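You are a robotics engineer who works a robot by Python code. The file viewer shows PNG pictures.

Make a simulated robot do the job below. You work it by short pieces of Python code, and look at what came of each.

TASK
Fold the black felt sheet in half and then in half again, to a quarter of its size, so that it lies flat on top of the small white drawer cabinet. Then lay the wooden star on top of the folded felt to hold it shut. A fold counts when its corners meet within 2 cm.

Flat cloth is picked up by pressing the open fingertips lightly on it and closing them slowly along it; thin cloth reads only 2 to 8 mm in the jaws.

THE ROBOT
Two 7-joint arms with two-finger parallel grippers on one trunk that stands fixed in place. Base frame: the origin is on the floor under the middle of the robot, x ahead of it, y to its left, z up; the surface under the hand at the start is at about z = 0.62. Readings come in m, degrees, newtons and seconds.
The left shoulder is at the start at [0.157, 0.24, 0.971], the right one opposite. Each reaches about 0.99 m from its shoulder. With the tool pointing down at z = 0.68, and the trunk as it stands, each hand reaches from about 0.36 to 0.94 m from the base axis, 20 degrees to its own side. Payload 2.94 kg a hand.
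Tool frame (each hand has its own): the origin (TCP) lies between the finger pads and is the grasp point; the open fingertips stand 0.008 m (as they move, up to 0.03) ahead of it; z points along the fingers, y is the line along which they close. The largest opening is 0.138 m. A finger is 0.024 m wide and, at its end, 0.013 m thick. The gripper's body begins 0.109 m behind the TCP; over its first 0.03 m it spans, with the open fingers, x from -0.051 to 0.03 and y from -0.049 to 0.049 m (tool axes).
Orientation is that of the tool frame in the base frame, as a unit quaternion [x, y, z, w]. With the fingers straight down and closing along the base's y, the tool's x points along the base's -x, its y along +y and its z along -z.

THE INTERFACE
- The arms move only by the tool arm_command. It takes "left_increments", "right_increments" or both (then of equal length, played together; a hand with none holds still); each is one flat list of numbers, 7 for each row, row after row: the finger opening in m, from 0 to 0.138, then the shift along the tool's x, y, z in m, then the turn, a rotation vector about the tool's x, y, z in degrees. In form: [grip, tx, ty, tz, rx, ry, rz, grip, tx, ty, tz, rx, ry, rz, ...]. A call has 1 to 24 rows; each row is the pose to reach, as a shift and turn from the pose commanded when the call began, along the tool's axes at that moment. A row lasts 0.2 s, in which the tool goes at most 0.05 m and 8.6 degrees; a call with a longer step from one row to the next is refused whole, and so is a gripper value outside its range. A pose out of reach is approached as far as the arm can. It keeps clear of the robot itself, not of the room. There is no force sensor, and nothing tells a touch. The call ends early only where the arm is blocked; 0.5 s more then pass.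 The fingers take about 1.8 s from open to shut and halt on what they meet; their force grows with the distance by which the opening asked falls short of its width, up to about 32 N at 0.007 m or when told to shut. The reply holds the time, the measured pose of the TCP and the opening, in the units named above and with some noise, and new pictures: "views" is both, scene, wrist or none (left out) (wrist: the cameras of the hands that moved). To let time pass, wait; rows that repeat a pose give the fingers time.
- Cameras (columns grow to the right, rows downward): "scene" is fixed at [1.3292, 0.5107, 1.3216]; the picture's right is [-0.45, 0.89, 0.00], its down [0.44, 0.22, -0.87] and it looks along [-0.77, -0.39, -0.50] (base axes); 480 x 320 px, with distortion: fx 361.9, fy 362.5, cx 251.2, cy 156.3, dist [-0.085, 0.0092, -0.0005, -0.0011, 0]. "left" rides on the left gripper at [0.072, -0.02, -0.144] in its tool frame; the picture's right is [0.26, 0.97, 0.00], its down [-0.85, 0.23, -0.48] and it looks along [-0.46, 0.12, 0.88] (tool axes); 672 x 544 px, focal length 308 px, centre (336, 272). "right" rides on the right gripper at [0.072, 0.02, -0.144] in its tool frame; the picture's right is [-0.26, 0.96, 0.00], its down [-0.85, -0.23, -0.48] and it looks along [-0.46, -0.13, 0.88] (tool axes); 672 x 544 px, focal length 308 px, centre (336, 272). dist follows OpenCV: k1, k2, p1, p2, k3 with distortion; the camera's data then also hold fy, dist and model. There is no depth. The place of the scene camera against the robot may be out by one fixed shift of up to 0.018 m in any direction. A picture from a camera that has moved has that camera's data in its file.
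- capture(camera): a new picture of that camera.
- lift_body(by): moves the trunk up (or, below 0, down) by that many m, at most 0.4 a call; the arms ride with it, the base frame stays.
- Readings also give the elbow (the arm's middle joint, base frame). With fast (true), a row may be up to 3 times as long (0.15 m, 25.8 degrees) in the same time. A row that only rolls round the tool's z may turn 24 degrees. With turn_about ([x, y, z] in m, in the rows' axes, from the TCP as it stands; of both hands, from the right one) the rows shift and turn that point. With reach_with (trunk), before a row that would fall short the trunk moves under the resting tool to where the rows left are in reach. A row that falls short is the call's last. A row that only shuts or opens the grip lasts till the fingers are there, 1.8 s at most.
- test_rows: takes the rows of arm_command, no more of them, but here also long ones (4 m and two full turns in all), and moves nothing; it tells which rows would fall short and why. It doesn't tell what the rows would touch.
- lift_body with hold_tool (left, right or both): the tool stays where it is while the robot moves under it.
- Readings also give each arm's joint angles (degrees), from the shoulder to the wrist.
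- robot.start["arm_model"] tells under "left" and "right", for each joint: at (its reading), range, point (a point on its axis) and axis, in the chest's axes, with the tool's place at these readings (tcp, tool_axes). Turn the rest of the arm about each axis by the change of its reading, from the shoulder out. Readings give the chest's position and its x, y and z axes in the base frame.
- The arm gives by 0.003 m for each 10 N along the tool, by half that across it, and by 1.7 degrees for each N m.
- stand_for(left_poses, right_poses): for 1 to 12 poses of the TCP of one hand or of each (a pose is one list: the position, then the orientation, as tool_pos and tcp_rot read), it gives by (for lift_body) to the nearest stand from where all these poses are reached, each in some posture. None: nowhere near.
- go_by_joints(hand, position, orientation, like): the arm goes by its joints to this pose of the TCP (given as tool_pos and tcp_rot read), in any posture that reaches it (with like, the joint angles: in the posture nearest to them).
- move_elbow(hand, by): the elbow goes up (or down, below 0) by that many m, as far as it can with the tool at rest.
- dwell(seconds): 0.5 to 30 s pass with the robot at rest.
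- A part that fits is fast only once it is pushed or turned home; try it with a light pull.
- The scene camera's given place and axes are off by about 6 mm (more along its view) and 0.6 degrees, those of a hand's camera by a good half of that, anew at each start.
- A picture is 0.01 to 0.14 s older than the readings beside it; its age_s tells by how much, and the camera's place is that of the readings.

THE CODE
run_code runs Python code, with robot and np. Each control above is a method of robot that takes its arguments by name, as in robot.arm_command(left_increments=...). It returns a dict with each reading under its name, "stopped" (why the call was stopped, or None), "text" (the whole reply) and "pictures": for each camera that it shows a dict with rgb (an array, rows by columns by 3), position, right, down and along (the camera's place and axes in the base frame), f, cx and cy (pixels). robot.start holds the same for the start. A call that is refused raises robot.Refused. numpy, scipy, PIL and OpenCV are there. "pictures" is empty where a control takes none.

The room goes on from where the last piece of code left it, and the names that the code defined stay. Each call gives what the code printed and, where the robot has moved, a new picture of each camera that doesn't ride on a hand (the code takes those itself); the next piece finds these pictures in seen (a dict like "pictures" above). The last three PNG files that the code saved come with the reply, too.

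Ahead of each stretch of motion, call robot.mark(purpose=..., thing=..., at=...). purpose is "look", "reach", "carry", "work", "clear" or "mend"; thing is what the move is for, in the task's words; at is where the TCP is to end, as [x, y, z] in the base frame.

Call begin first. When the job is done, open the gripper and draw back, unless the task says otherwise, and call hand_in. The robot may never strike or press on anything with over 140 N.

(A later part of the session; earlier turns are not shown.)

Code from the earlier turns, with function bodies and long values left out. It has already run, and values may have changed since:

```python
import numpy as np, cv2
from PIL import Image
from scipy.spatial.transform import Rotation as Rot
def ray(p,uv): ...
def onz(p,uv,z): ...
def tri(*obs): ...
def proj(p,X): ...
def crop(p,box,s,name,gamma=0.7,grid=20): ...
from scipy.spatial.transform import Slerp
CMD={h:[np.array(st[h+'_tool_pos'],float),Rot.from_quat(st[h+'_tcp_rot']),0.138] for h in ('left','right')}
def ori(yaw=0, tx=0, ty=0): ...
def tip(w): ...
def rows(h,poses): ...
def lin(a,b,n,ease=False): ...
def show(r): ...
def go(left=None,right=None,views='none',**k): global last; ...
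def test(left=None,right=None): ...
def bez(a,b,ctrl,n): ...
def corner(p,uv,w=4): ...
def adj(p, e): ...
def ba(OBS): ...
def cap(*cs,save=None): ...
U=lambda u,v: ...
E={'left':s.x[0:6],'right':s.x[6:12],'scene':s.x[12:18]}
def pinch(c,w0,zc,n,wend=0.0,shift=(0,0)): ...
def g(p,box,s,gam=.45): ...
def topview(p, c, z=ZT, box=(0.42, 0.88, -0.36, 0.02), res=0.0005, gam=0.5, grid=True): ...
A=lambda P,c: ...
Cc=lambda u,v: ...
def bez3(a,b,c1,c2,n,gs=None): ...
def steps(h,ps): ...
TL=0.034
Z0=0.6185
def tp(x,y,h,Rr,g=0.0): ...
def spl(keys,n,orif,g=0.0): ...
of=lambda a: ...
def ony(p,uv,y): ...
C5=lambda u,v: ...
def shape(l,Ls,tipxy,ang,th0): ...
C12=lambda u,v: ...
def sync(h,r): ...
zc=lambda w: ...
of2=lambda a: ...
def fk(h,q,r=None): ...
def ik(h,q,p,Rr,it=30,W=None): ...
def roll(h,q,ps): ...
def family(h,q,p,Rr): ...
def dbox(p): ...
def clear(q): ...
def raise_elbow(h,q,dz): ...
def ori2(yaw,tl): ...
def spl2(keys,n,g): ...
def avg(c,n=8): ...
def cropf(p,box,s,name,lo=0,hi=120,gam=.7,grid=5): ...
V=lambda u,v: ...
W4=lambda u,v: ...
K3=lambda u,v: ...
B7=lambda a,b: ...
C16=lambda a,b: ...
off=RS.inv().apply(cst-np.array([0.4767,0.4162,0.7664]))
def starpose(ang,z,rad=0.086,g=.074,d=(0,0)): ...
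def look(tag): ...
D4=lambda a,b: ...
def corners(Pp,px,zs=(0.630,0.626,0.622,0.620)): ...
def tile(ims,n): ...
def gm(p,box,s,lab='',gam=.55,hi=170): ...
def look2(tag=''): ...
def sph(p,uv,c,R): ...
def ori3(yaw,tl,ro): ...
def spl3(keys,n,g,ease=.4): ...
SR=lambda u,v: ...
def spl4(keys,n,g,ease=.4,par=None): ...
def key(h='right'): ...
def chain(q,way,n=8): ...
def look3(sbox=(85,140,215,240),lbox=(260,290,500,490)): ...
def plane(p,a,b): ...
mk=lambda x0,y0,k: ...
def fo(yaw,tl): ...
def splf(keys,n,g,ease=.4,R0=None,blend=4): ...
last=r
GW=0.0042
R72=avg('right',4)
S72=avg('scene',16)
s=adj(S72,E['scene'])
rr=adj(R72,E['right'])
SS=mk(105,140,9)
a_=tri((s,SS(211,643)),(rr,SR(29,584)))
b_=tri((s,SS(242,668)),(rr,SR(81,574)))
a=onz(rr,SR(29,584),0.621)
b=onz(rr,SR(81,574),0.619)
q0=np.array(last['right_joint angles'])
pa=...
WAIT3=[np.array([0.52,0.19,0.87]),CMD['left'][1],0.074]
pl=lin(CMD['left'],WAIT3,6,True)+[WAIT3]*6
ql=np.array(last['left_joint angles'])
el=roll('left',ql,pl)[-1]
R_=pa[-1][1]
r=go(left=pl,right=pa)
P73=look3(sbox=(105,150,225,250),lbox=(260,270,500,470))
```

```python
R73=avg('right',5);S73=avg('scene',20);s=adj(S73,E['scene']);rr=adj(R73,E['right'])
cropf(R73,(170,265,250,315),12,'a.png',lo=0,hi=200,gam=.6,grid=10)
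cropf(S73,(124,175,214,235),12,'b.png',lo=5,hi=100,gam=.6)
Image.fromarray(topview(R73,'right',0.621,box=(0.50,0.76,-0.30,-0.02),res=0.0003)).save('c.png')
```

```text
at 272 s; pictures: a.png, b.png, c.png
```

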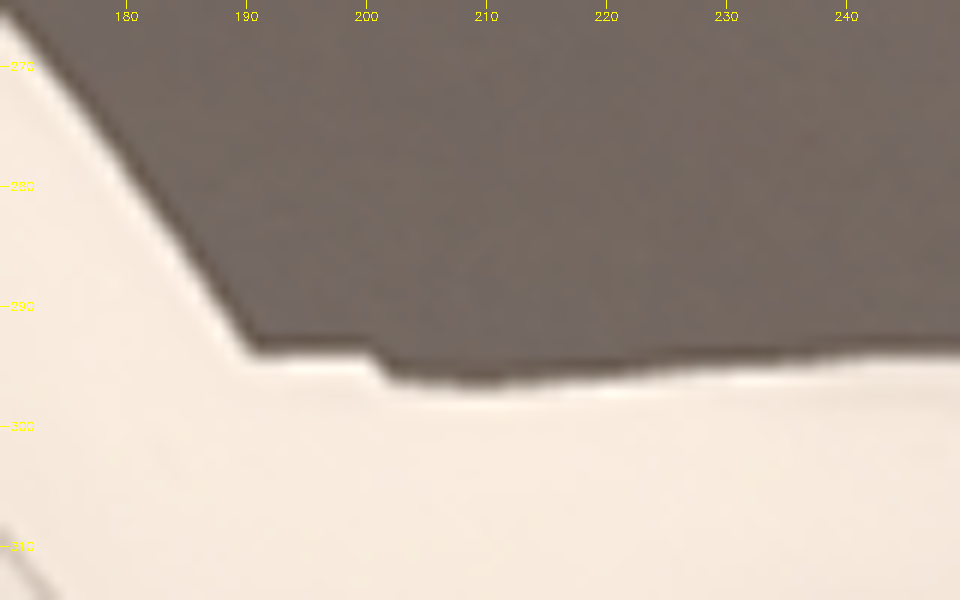

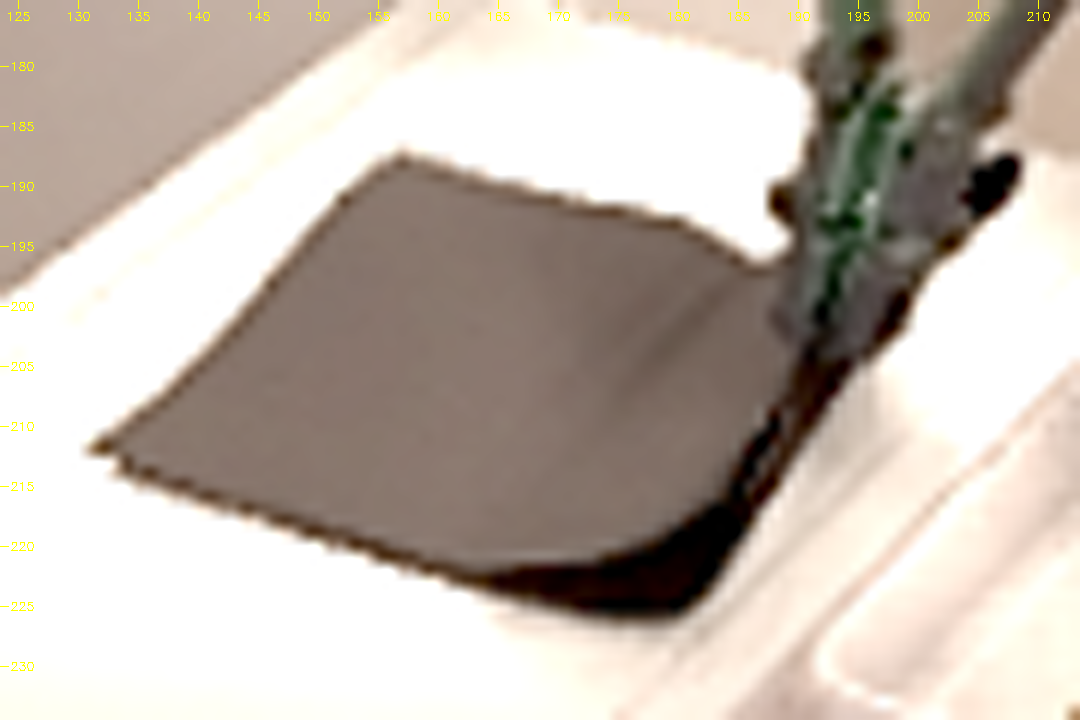

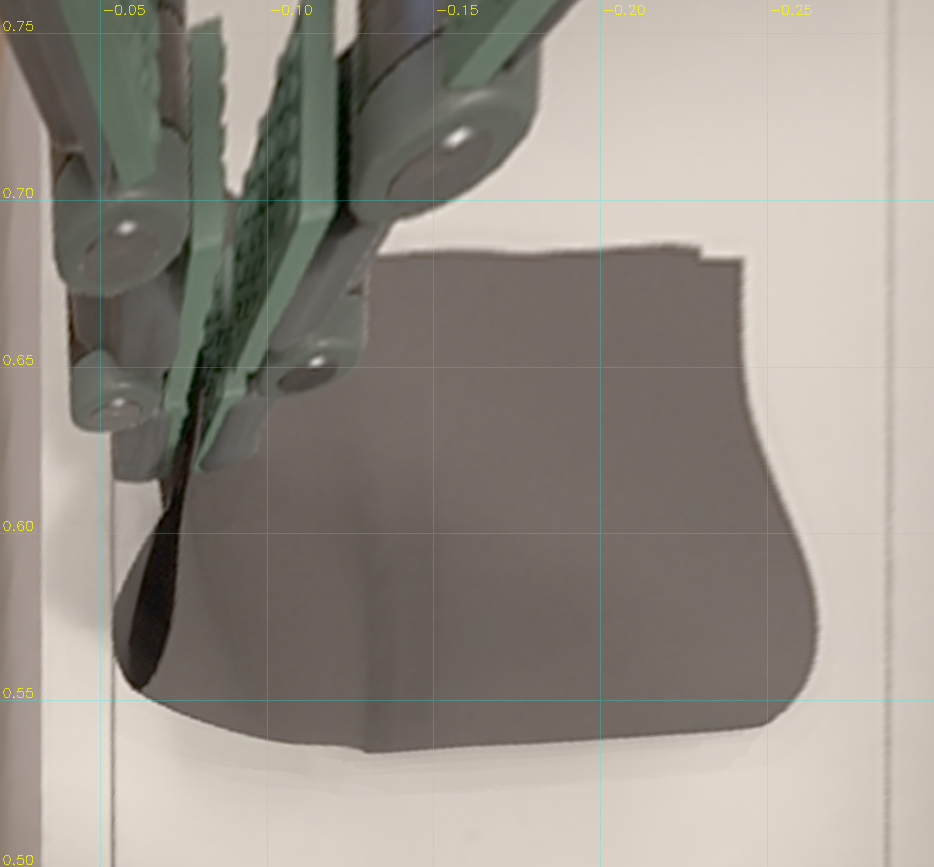

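```python
q0=np.array(last['right_joint angles'])
pa=splf([[0.604,-0.052,0.042,-15,2],[0.605,-0.083,0.084,1,2.5],[0.607,-0.135,0.103,26,3],[0.609,-0.186,0.072,49,3],[0.610,-0.214,0.028,58,3]],17,GW,ease=.3)
WAITP=[np.array([0.56,0.07,0.855]),CMD['left'][1],0.074]
pl=[list(CMD['left'])]*8+lin(CMD['left'],WAITP,9,True)
print(steps('right',pa))
for (q,e),p in list(zip(roll('right',q0,pa),pa))[::2]: w=fk('right',q)[2][5];print(q,e,round(clear(q),3),w.round(3),(p[0]+p[1].apply([0,0,TL])-[0,0,Z0]).round(3))
r=test(left=pl,right=pa)
```

```text
(np.float64(0.018928602695847646), np.float64(7.121628067095137))
[108.  44. -87. 120.  84. -89.  96.] [ 0.511 -0.344  1.025] 0.158 [0.557 0.006 0.949] [ 0.604 -0.057  0.05 ]
[107.  52. -84. 124.  84. -85.  94.] [ 0.494 -0.389  1.031] 0.145 [ 0.562 -0.044  0.975] [ 0.605 -0.069  0.069]
[104.  62. -80. 129.  86. -78.  88.] [ 0.46  -0.449  1.033] 0.128 [ 0.561 -0.108  0.993] [ 0.605 -0.088  0.088]
[ 97.  75. -75. 131.  90. -65.  78.] [ 0.403 -0.516  1.03 ] 0.103 [ 0.569 -0.203  0.991] [ 0.606 -0.115  0.101]
[ 89.  85. -71. 130. 101. -50.  62.] [ 0.342 -0.562  1.026] 0.092 [ 0.572 -0.29   0.967] [ 0.607 -0.144  0.101]
[ 80.  91. -68. 125. 120. -41.  39.] [ 0.306 -0.582  1.019] 0.08 [ 0.573 -0.368  0.92 ] [ 0.608 -0.171  0.087]
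[ 71.  91. -65. 117. 136. -40.  19.] [ 0.295 -0.589  1.002] 0.058 [ 0.576 -0.42   0.862] [ 0.609 -0.191  0.066]
[ 65.  89. -62. 111. 145. -42.   7.] [ 0.293 -0.591  0.983] 0.038 [ 0.579 -0.444  0.825] [ 0.61  -0.204  0.046]
[ 61.  88. -60. 107. 150. -44.   0.] [ 0.294 -0.591  0.967] 0.025 [ 0.578 -0.463  0.801] [ 0.61  -0.214  0.028]
every row is in reach
at 272 s; pictures: scene
```

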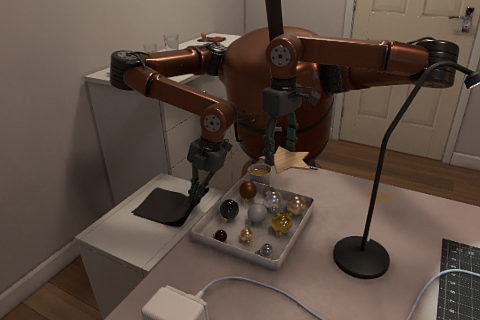

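```python
q1=raise_elbow('right',q0,0.045);q,e=roll('right',q1,pa)[-1];print(q1.round(0),q,e,clear(q))
robot.mark(purpose='work',thing='black felt sheet (second fold)',at=pa[-1][0].round(3).tolist())
r=robot.move_elbow(hand='right',by=0.045);show(r);last=r
q0=np.array(r['right_joint angles']);q,e=roll('right',q0,pa)[-1];print(q,e,clear(q))
t=test(left=pl,right=pa)
if clear(q)>0.035 and 'every row is in reach' in t['text']:
    r=go(left=pl,right=pa)
    if r['stopped']: sync('right',r);sync('left',r)
    print('clear',clear(np.array(r['right_joint angles'])))
    P74=look3(sbox=(105,150,215,240),lbox=(260,240,500,440))
```

```text
[117.  41. -97. 118.  88. -83.  97.] [ 71.  88. -73. 106. 156. -43.  -5.] [ 0.305 -0.585  0.988] 0.04636308574019129
t 272.8 stopped None
left [0.5182 0.1897 0.87  ] err [-1.8 -0.3  0. ] rot err [ 0.2 -0.  -0.1] grip 0.0813 J [115.3, 79.8, -69.2, 134.2, 116.4, -90.9, -23.8] elb [0.3718, 0.516, 1.1085]
right [ 0.5997 -0.046   0.6937] err [ 1.1433 -2.5138  0.7364] rot err [-0.  -0.1 -0.1] grip 0.0037 J [117.1, 41.4, -97.6, 118.1, 87.9, -82.2, 97.3] elb [0.5099, -0.3104, 1.068]
[ 72.  88. -73. 106. 156. -43.  -5.] [ 0.306 -0.585  0.989] 0.04943411298240038
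every row is in reach
t 277.5 stopped None
left [0.5583 0.07   0.8508] err [-1.7  0.  -4.2] rot err [ 0.1  0.1 -0.1] grip 0.0813 J [117.9, 59.4, -73.1, 122.7, 111.2, -89.1, -15.5] elb [0.4601, 0.4159, 1.1045]
right [ 0.61   -0.2451  0.6648] err [ 3.6441 -2.368   0.4901] rot err [-0.1  0.  -0.1] grip 0.0037 J [70.1, 88.8, -70.6, 106.2, 154.7, -43.2, -3.7] elb [0.3011, -0.5848, 0.9822]
clear 0.043864074618186776
at 278 s; pictures: scene, a.png, b.png, c.png
```

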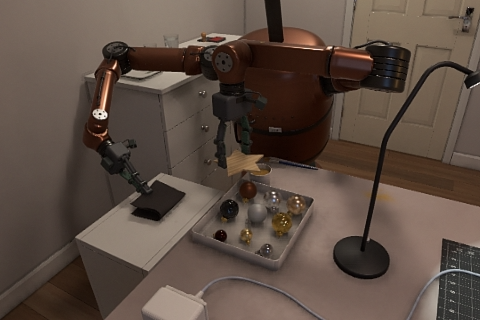

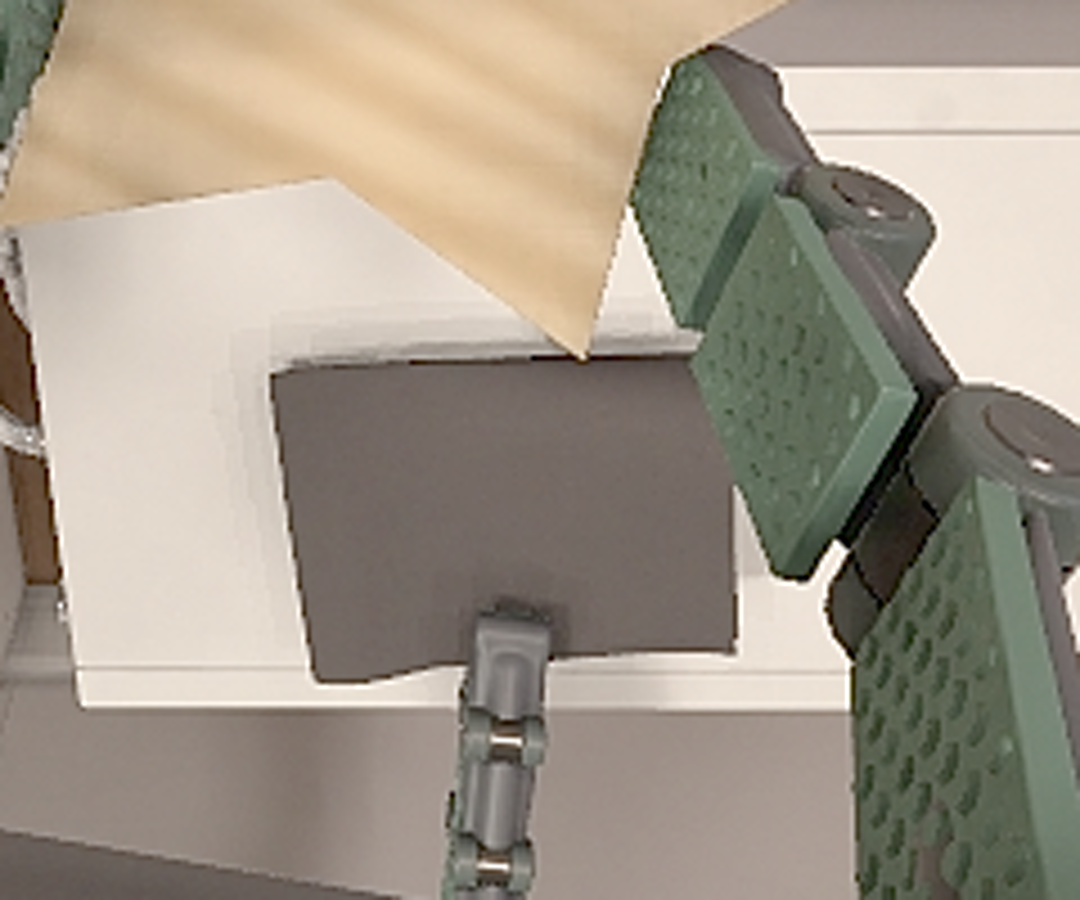

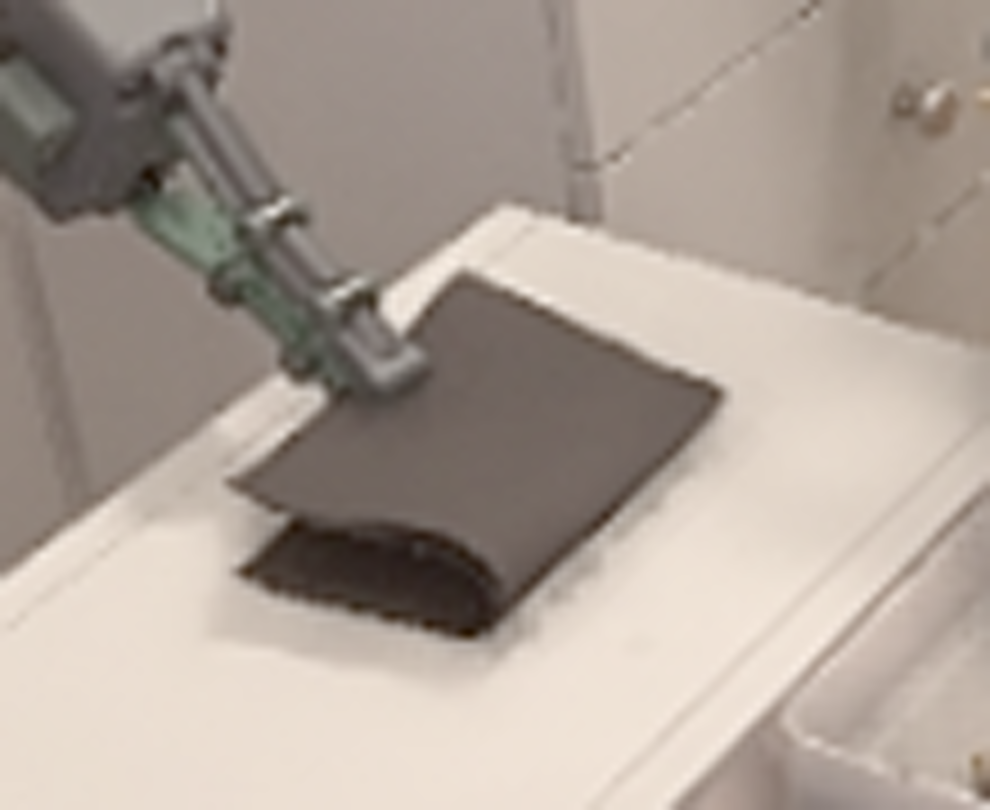

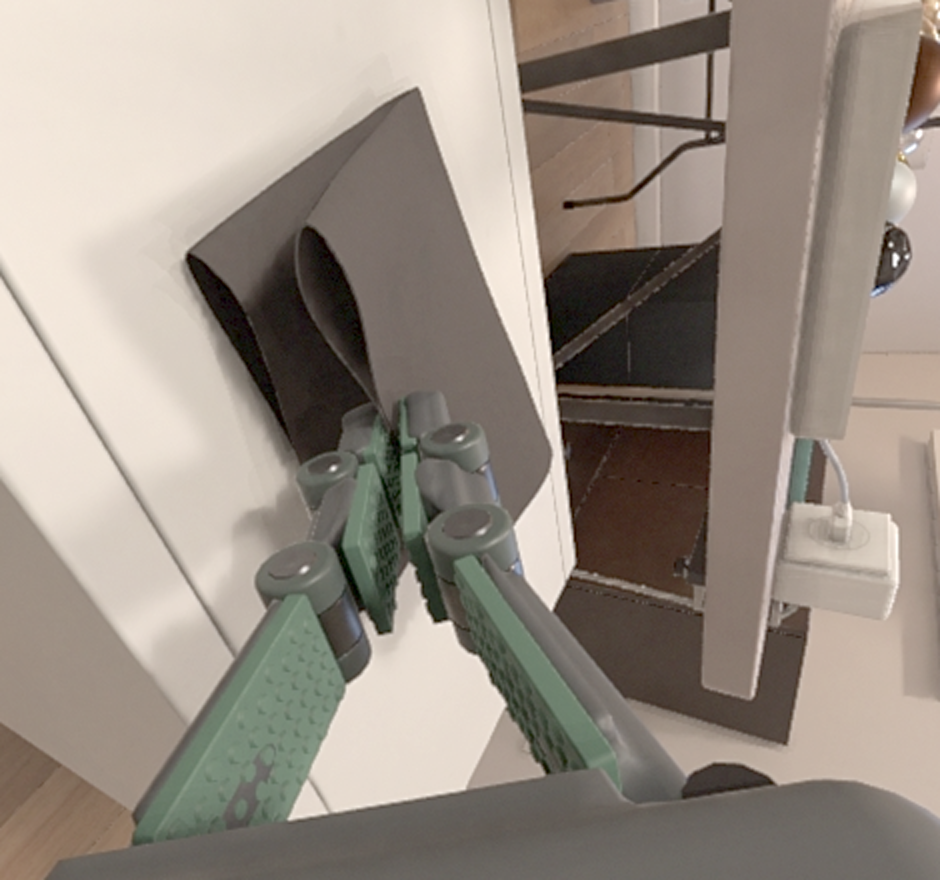

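```python
S74=avg('scene',30);L74=avg('left',5);R74=avg('right',4)
s=adj(S74,E['scene']);ll=adj(L74,E['left']);rr=adj(R74,E['right'])
cropf(S74,(122,175,192,228),16,'a.png',lo=5,hi=110,gam=.6)
cropf(S73,(122,175,192,228),16,'b.png',lo=5,hi=110,gam=.6)
SL=mk(260,240,4.5);SS=mk(105,150,9)
T=np.array(last['right_tool_pos'])+Rot.from_quat(last['right_tcp_rot']).apply([0,0,TL]);print('tip',T)
print('top corner',tri((s,SS(227,484)),(ll,SL(737,656))))
print('tube A',tri((s,SS(464,272)),(ll,SL(315,682)),(rr,SR(306,226))))
print('vertex',tri((s,SS(725,390)),(ll,SL(272,374)),(rr,SR(417,88))))
print('tube B',[onz(rr,SR(188,256),z) for z in (0.621,0.625)])
print('bottom corner',onz(s,SS(234,574),0.616), 'before',onz(adj(S73,E['scene']),(130.8,212.2),0.616))
cropf(R74,(200,60,420,320),4,'c.png',lo=0,hi=160,gam=.5,grid=20)
```

```text
tip [ 0.6137 -0.2164  0.6469]
top corner (array([ 0.6919, -0.2356,  0.6588]), [0.0038, 0.0038])
tube A (array([ 0.5456, -0.2478,  0.6591]), [0.0044, 0.0037, 0.0032])
vertex (array([ 0.5316, -0.1399,  0.628 ]), [0.0028, 0.002, 0.0026])
tube B [array([ 0.546 , -0.2469,  0.621 ]), array([ 0.5452, -0.25  ,  0.625 ])]
bottom corner [ 0.6934 -0.2376  0.616 ] before [ 0.6886 -0.241   0.616 ]
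at 278 s; pictures: a.png, b.png, c.png
```

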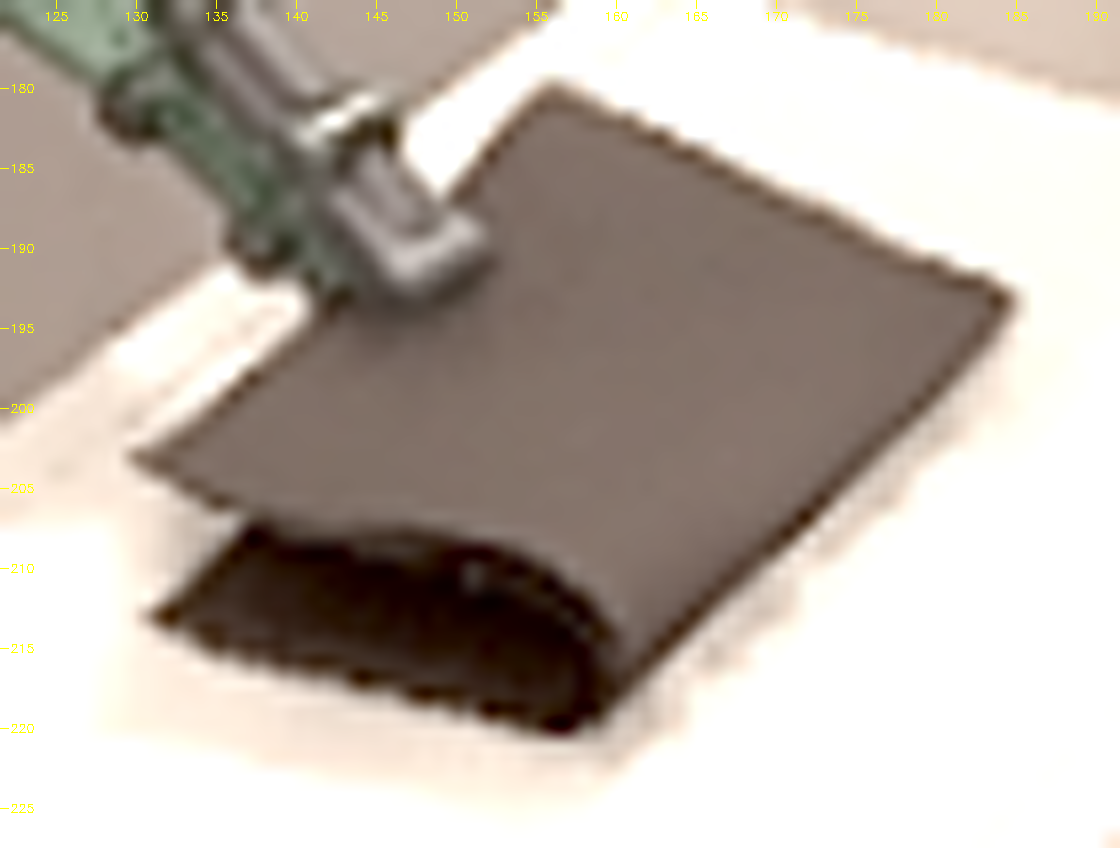

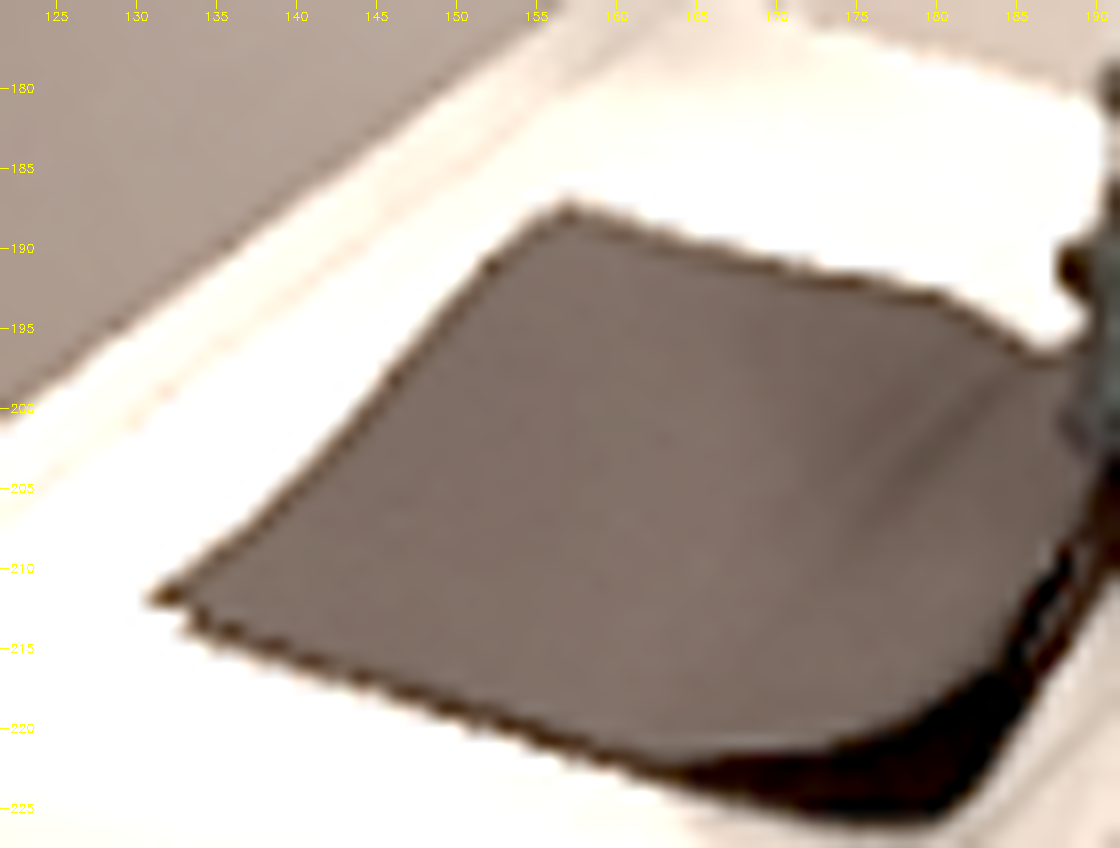

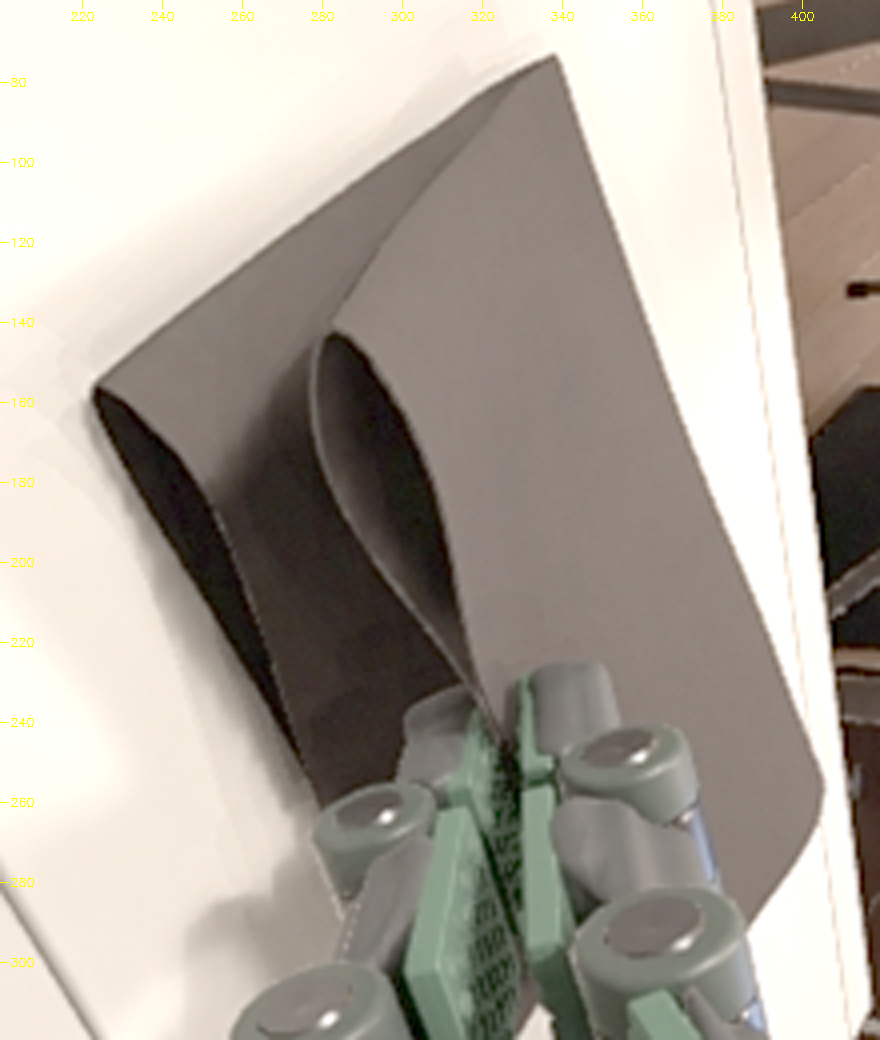

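```python
Rl=Rot.from_quat(last['left_tcp_rot']);pl0=np.array(last['left_tool_pos'])
px=np.array([(639,101),(662,274),(781,340),(655,405),(625,511),(535,448),(418,465),(447,352),(364,224),(521,235)],float)
px=(px+.5)/1.6-.5
def ontool(uv,zt):
    o,d=ray(ll,uv);o=Rl.inv().apply(o-pl0);d=Rl.inv().apply(d);return o+d*(zt-o[2])/d[2]
OUT=np.array([ontool(uv,off[2]) for uv in px]);print(OUT.round(4),OUT[::2].mean(0),np.linalg.norm(OUT[:,:2]-off[:2],axis=1).round(4))
def SP(cx,cy,z,yaw=-94,g=0.074):
    R_=ori(yaw);o=R_.apply(off);return [np.array([cx-o[0],cy-o[1],z]),R_,g]
sp=SP(0.617,-0.166,0.6645);W=sp[0]+sp[1].apply(OUT);print(W[:,:2].round(3))
Rm=Rot.from_quat(last['right_tcp_rot']);pr=np.array(last['right_tool_pos'])
F=np.array([pr+Rm.apply([x,y,z]) for y in (0.015,) for x,z in [(-.012,-.01),(-.012,.032),(.012,.032),(.012,-.01)]]);print(F.round(3))
bx=(0.50,0.73,-0.28,-0.07);im=np.ascontiguousarray(topview(L74,'left',0.645,box=bx,res=0.0003))
f=lambda X:np.round(np.c_[(bx[3]-X[:,1]),(bx[1]-X[:,0])]/0.0003).astype(np.int32)
cv2.polylines(im,[f(W)],True,(255,0,0),2);cv2.polylines(im,[f(F)],True,(0,255,0),2)
Image.fromarray(im).save('a.png')
ql=np.array(last['left_joint angles']);q=ql
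for p in lin(CMD['left'],sp,10): q=ik('left',q,p[0],p[1])
pts_=fk('left',q)[2];print(q.round(0),pts_[3].round(3),pts_[5].round(3),'sum',pts_[3][0]+pts_[5][0]+last['right_elbow'][0]+0.58)
```

```text
[[ 0.0951  0.0012  0.0189]
 [ 0.0531  0.025   0.0189]
 [ 0.0431  0.0732  0.0189]
 [ 0.0086  0.0402  0.0189]
 [-0.0404  0.0461  0.0189]
 [-0.0207  0.0019  0.0189]
 [-0.0401 -0.0407  0.0189]
 [ 0.0089 -0.0378  0.0189]
 [ 0.0431 -0.0699  0.0189]
 [ 0.0527 -0.0221  0.0189]] [0.0202 0.002  0.0189] [0.0738 0.0407 0.0768 0.0426 0.0773 0.0421 0.0735 0.0394 0.0727 0.0381]
[[ 0.624 -0.093]
 [ 0.645 -0.136]
 [ 0.692 -0.149]
 [ 0.657 -0.182]
 [ 0.659 -0.231]
 [ 0.616 -0.208]
 [ 0.573 -0.224]
 [ 0.579 -0.176]
 [ 0.549 -0.139]
 [ 0.598 -0.133]]
[[ 0.62  -0.247  0.684]
 [ 0.625 -0.211  0.662]
 [ 0.601 -0.209  0.66 ]
 [ 0.597 -0.245  0.682]]
[111.  15. -85.  82.  94. -79.  -4.] [0.518 0.151 0.988] [ 0.616 -0.187  0.921] sum 2.01486418564481
at 278 s; pictures: a.png
```

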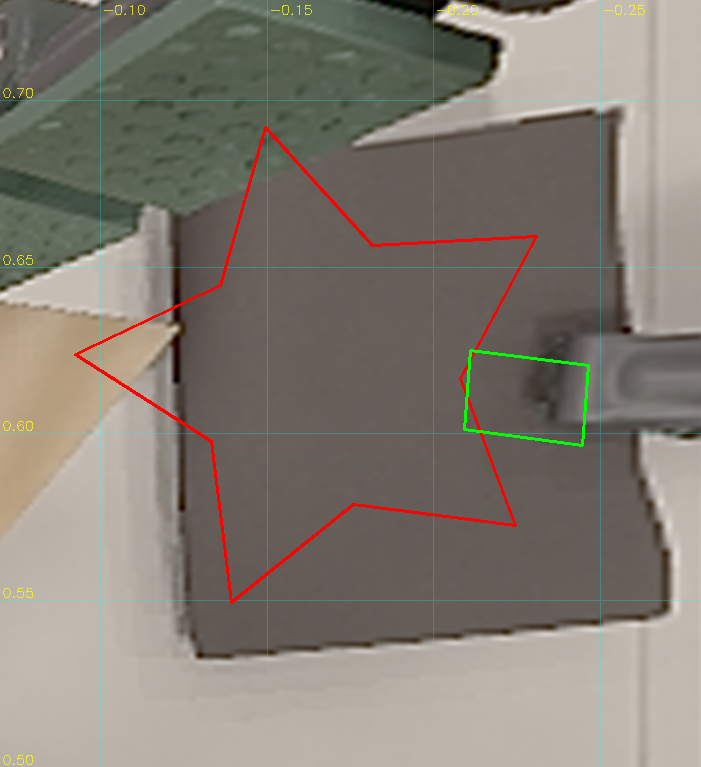

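```python
sp=SP(0.615,-0.158,0.664)
c=list(CMD['left']);Pn=[c[0],np.array([0.585,-0.06,0.865]),np.array([sp[0][0],sp[0][1],0.80]),sp[0]]
sl=Slerp([0,1],Rot.concatenate([c[1],sp[1]]));pl=[];n=16
for i in range(1,n+1):
    t=i/n;t=0.3*t+0.7*(0.5-0.5*np.cos(np.pi*t));t=1-(1-t)**1.15
    p=(1-t)**3*Pn[0]+3*t*(1-t)**2*Pn[1]+3*t*t*(1-t)*Pn[2]+t**3*Pn[3];pl.append([p,sl(min(1,t*1.3)),0.074])
rl=[CMD['right'][0]+[-0.001,0,-0.004],CMD['right'][1],GW]
pr_=[list(CMD['right'])]*8+lin(CMD['right'],rl,4)+[rl]*4
print(steps('left',pl),np.round([p[0] for p in pl],3))
t=test(left=pl,right=pr_)
if 'every row is in reach' in t['text'] and steps('left',pl)[0]<0.05:
    robot.mark(purpose='carry',thing='wooden star',at=sp[0].round(3).tolist())
    r=go(left=pl,right=pr_)
    if r['stopped']: sync('right',r);sync('left',r)
    P75=look3(sbox=(105,150,215,240),lbox=(200,120,560,420))
    crop(P75['left'],(0,0,672,544),1.7,'a.png',gamma=.55,grid=50)
```

```text
(np.float64(0.031751912285539086), np.float64(1.305970820395914)) [[ 0.562  0.059  0.856]
 [ 0.566  0.042  0.856]
 [ 0.57   0.02   0.855]
 [ 0.575 -0.006  0.852]
 [ 0.581 -0.035  0.846]
 [ 0.588 -0.064  0.836]
 [ 0.594 -0.091  0.822]
 [ 0.599 -0.117  0.804]
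 [ 0.604 -0.138  0.784]
 [ 0.608 -0.154  0.761]
 [ 0.611 -0.166  0.738]
 [ 0.612 -0.173  0.716]
 [ 0.613 -0.177  0.697]
 [ 0.614 -0.179  0.681]
 [ 0.614 -0.179  0.67 ]
 [ 0.614 -0.179  0.664]]
every row is in reach
t 282.1 stopped None
left [ 0.6113 -0.1782  0.6619] err [-2.6721  1.1212 -2.1   ] rot err [ 0.2 -0.2 -0.3] grip 0.0813 J [111.5, 15.9, -86.4, 84.5, 94.4, -77.6, -3.0] elb [0.5184, 0.1615, 0.9914]
right [ 0.6065 -0.2454  0.6626] err [ 1.1441 -2.668   2.2901] rot err [-0.1  0.1 -0.2] grip 0.0037 J [66.0, 88.5, -66.0, 106.9, 152.5, -43.3, -2.1] elb [0.2961, -0.5872, 0.9758]
at 282 s; pictures: scene, b.png, c.png, a.png
```

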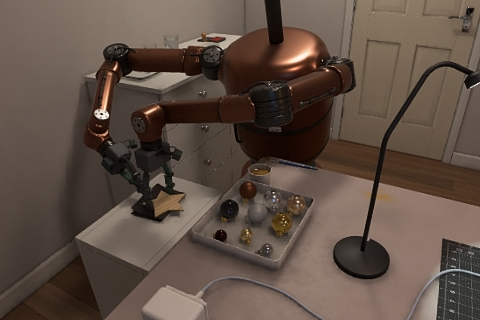

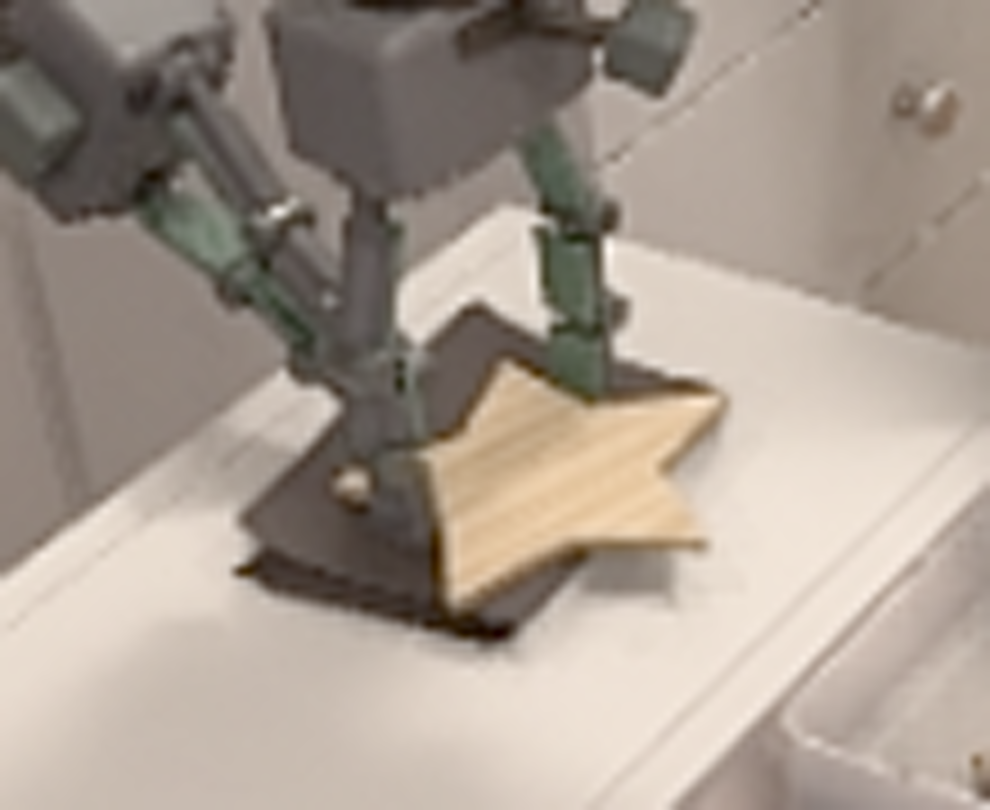

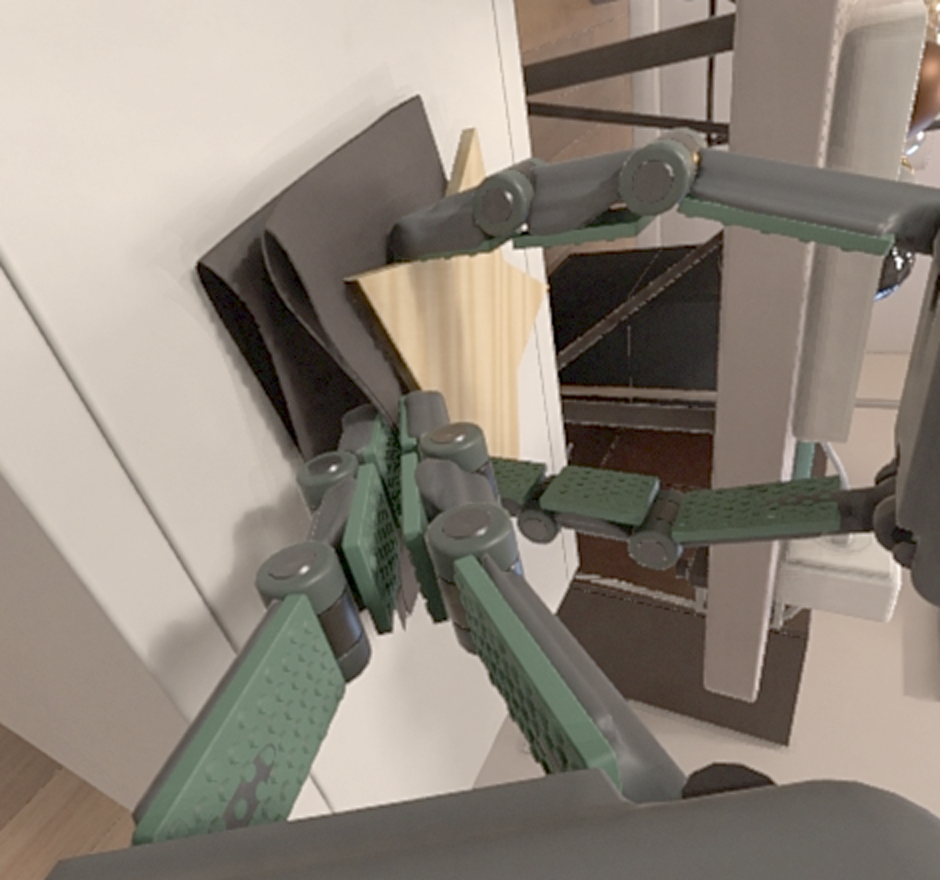

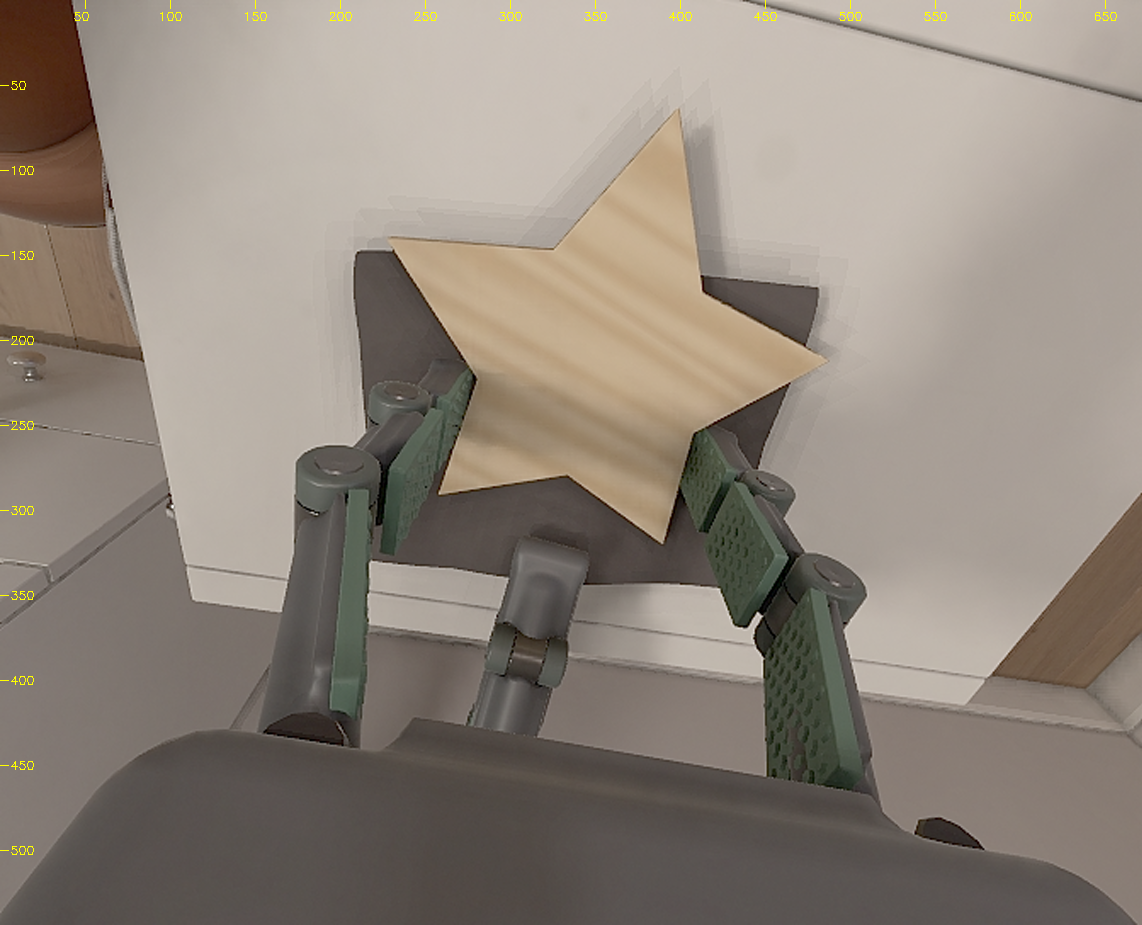

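```python
c=list(CMD['right']);R_=c[1];zt=R_.apply([0,0,1]);hz=-np.array([zt[0],zt[1],0]);hz/=np.linalg.norm(hz)
P_=lambda d,u,g_:[c[0]+hz*d+[0,0,u],R_,g_]
ps=[P_(0,0,0.010),P_(0.005,0.001,0.010),P_(0.013,0.003,0.010),P_(0.023,0.005,0.010),P_(0.035,0.010,0.010),P_(0.048,0.022,0.010),P_(0.060,0.038,0.08),P_(0.069,0.052,0.08),P_(0.074,0.061,0.08),P_(0.076,0.064,0.08)]
q0=np.array(last['right_joint angles']);print([round(clear(q),3) for q,e in roll('right',q0,ps)])
robot.mark(purpose='clear',thing='black felt sheet',at=ps[-1][0].round(3).tolist())
r=go(right=ps)
if r['stopped']: sync('right',r)
print('clear',clear(np.array(r['right_joint angles'])))
P76=look3(sbox=(105,150,215,240))
crop(P76['left'],(170,40,530,400),3,'a.png',gamma=.55,grid=50)
```

```text
[np.float64(0.033), np.float64(0.033), np.float64(0.034), np.float64(0.037), np.float64(0.038), np.float64(0.047), np.float64(0.058), np.float64(0.062), np.float64(0.067), np.float64(0.067)]
t 284.8 stopped None
left [ 0.6111 -0.1784  0.6617] err [-2.8721  0.9212 -2.3   ] rot err [ 0.3 -0.2 -0.3] grip 0.0813 J [111.5, 15.9, -86.4, 84.5, 94.4, -77.7, -3.1] elb [0.518, 0.16, 0.9906]
right [ 0.5978 -0.3205  0.7261] err [ 2.0068 -2.372   1.7901] rot err [-0.2  0.1 -0.5] grip 0.0796 J [63.8, 97.8, -60.1, 103.1, 159.2, -55.2, -5.2] elb [0.2534, -0.6019, 1.0188]
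clear 0.06989134128009783
at 285 s; pictures: scene, b.png, c.png, a.png
```

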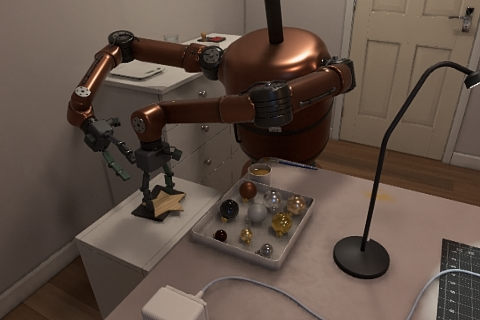

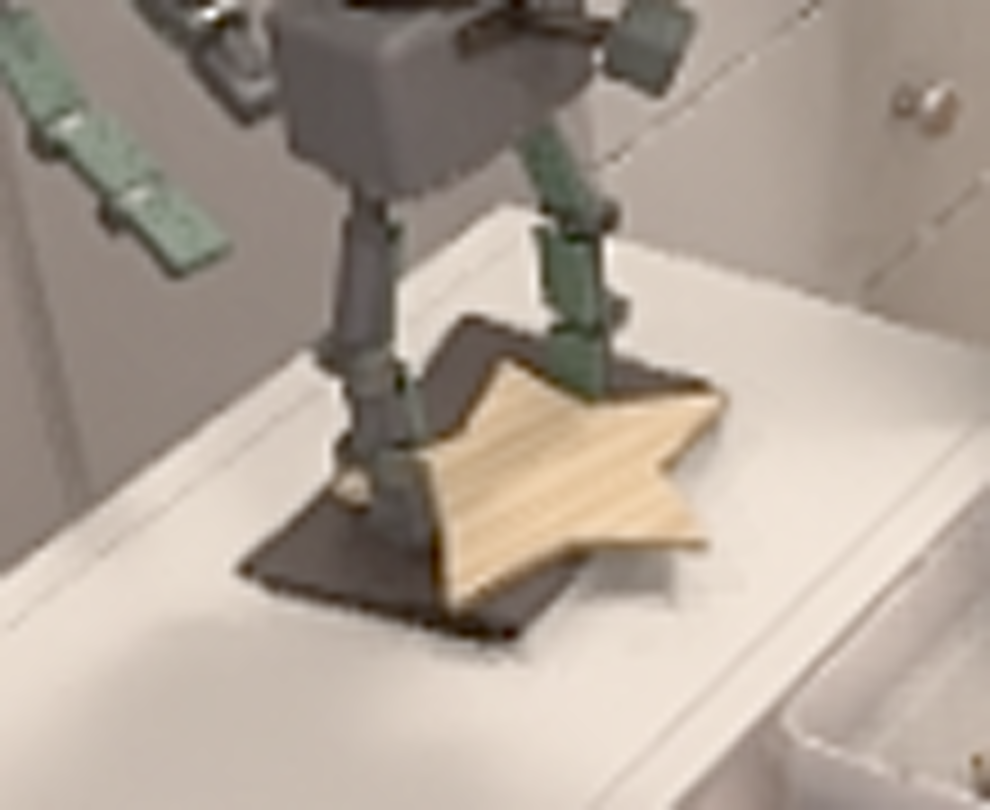

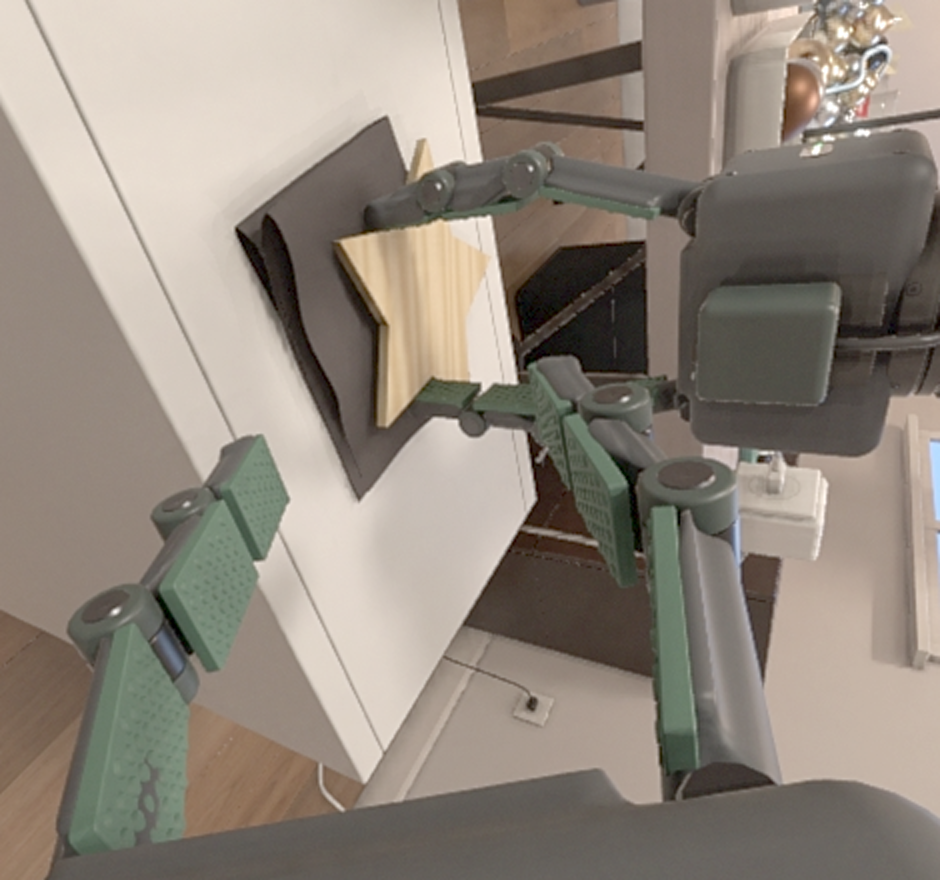

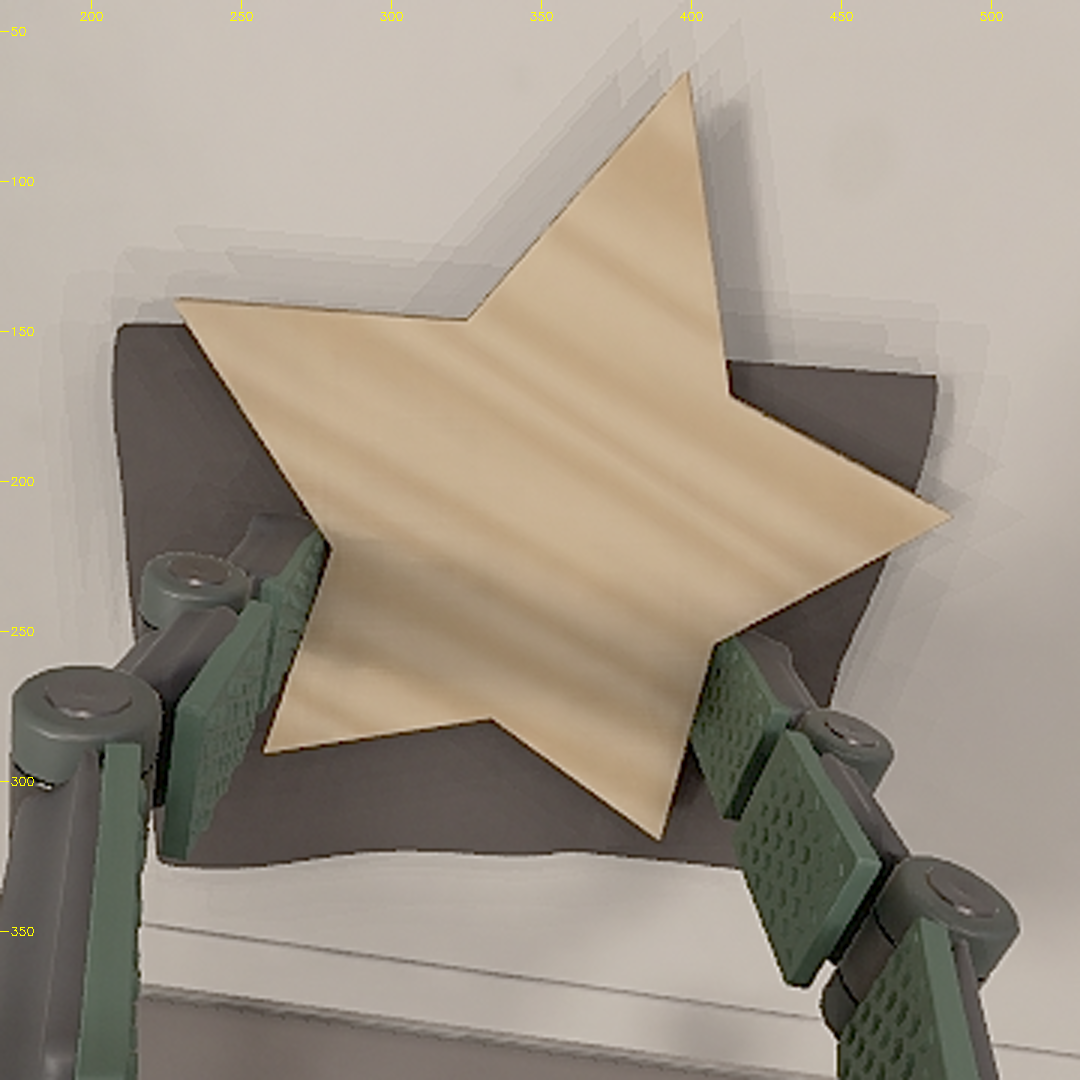

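```python
R76=avg('right',8);S76=avg('scene',24);rr=adj(R76,E['right']);s=adj(S76,E['scene'])
cropf(R76,(235,110,350,295),6,'a.png',lo=0,hi=120,gam=.55,grid=10)
cropf(R76,(280,225,335,290),16,'b.png',lo=0,hi=120,gam=.55,grid=5)
cropf(S76,(122,178,192,228),16,'c.png',lo=5,hi=110,gam=.6)
```

```text
at 285 s; pictures: a.png, b.png, c.png
```

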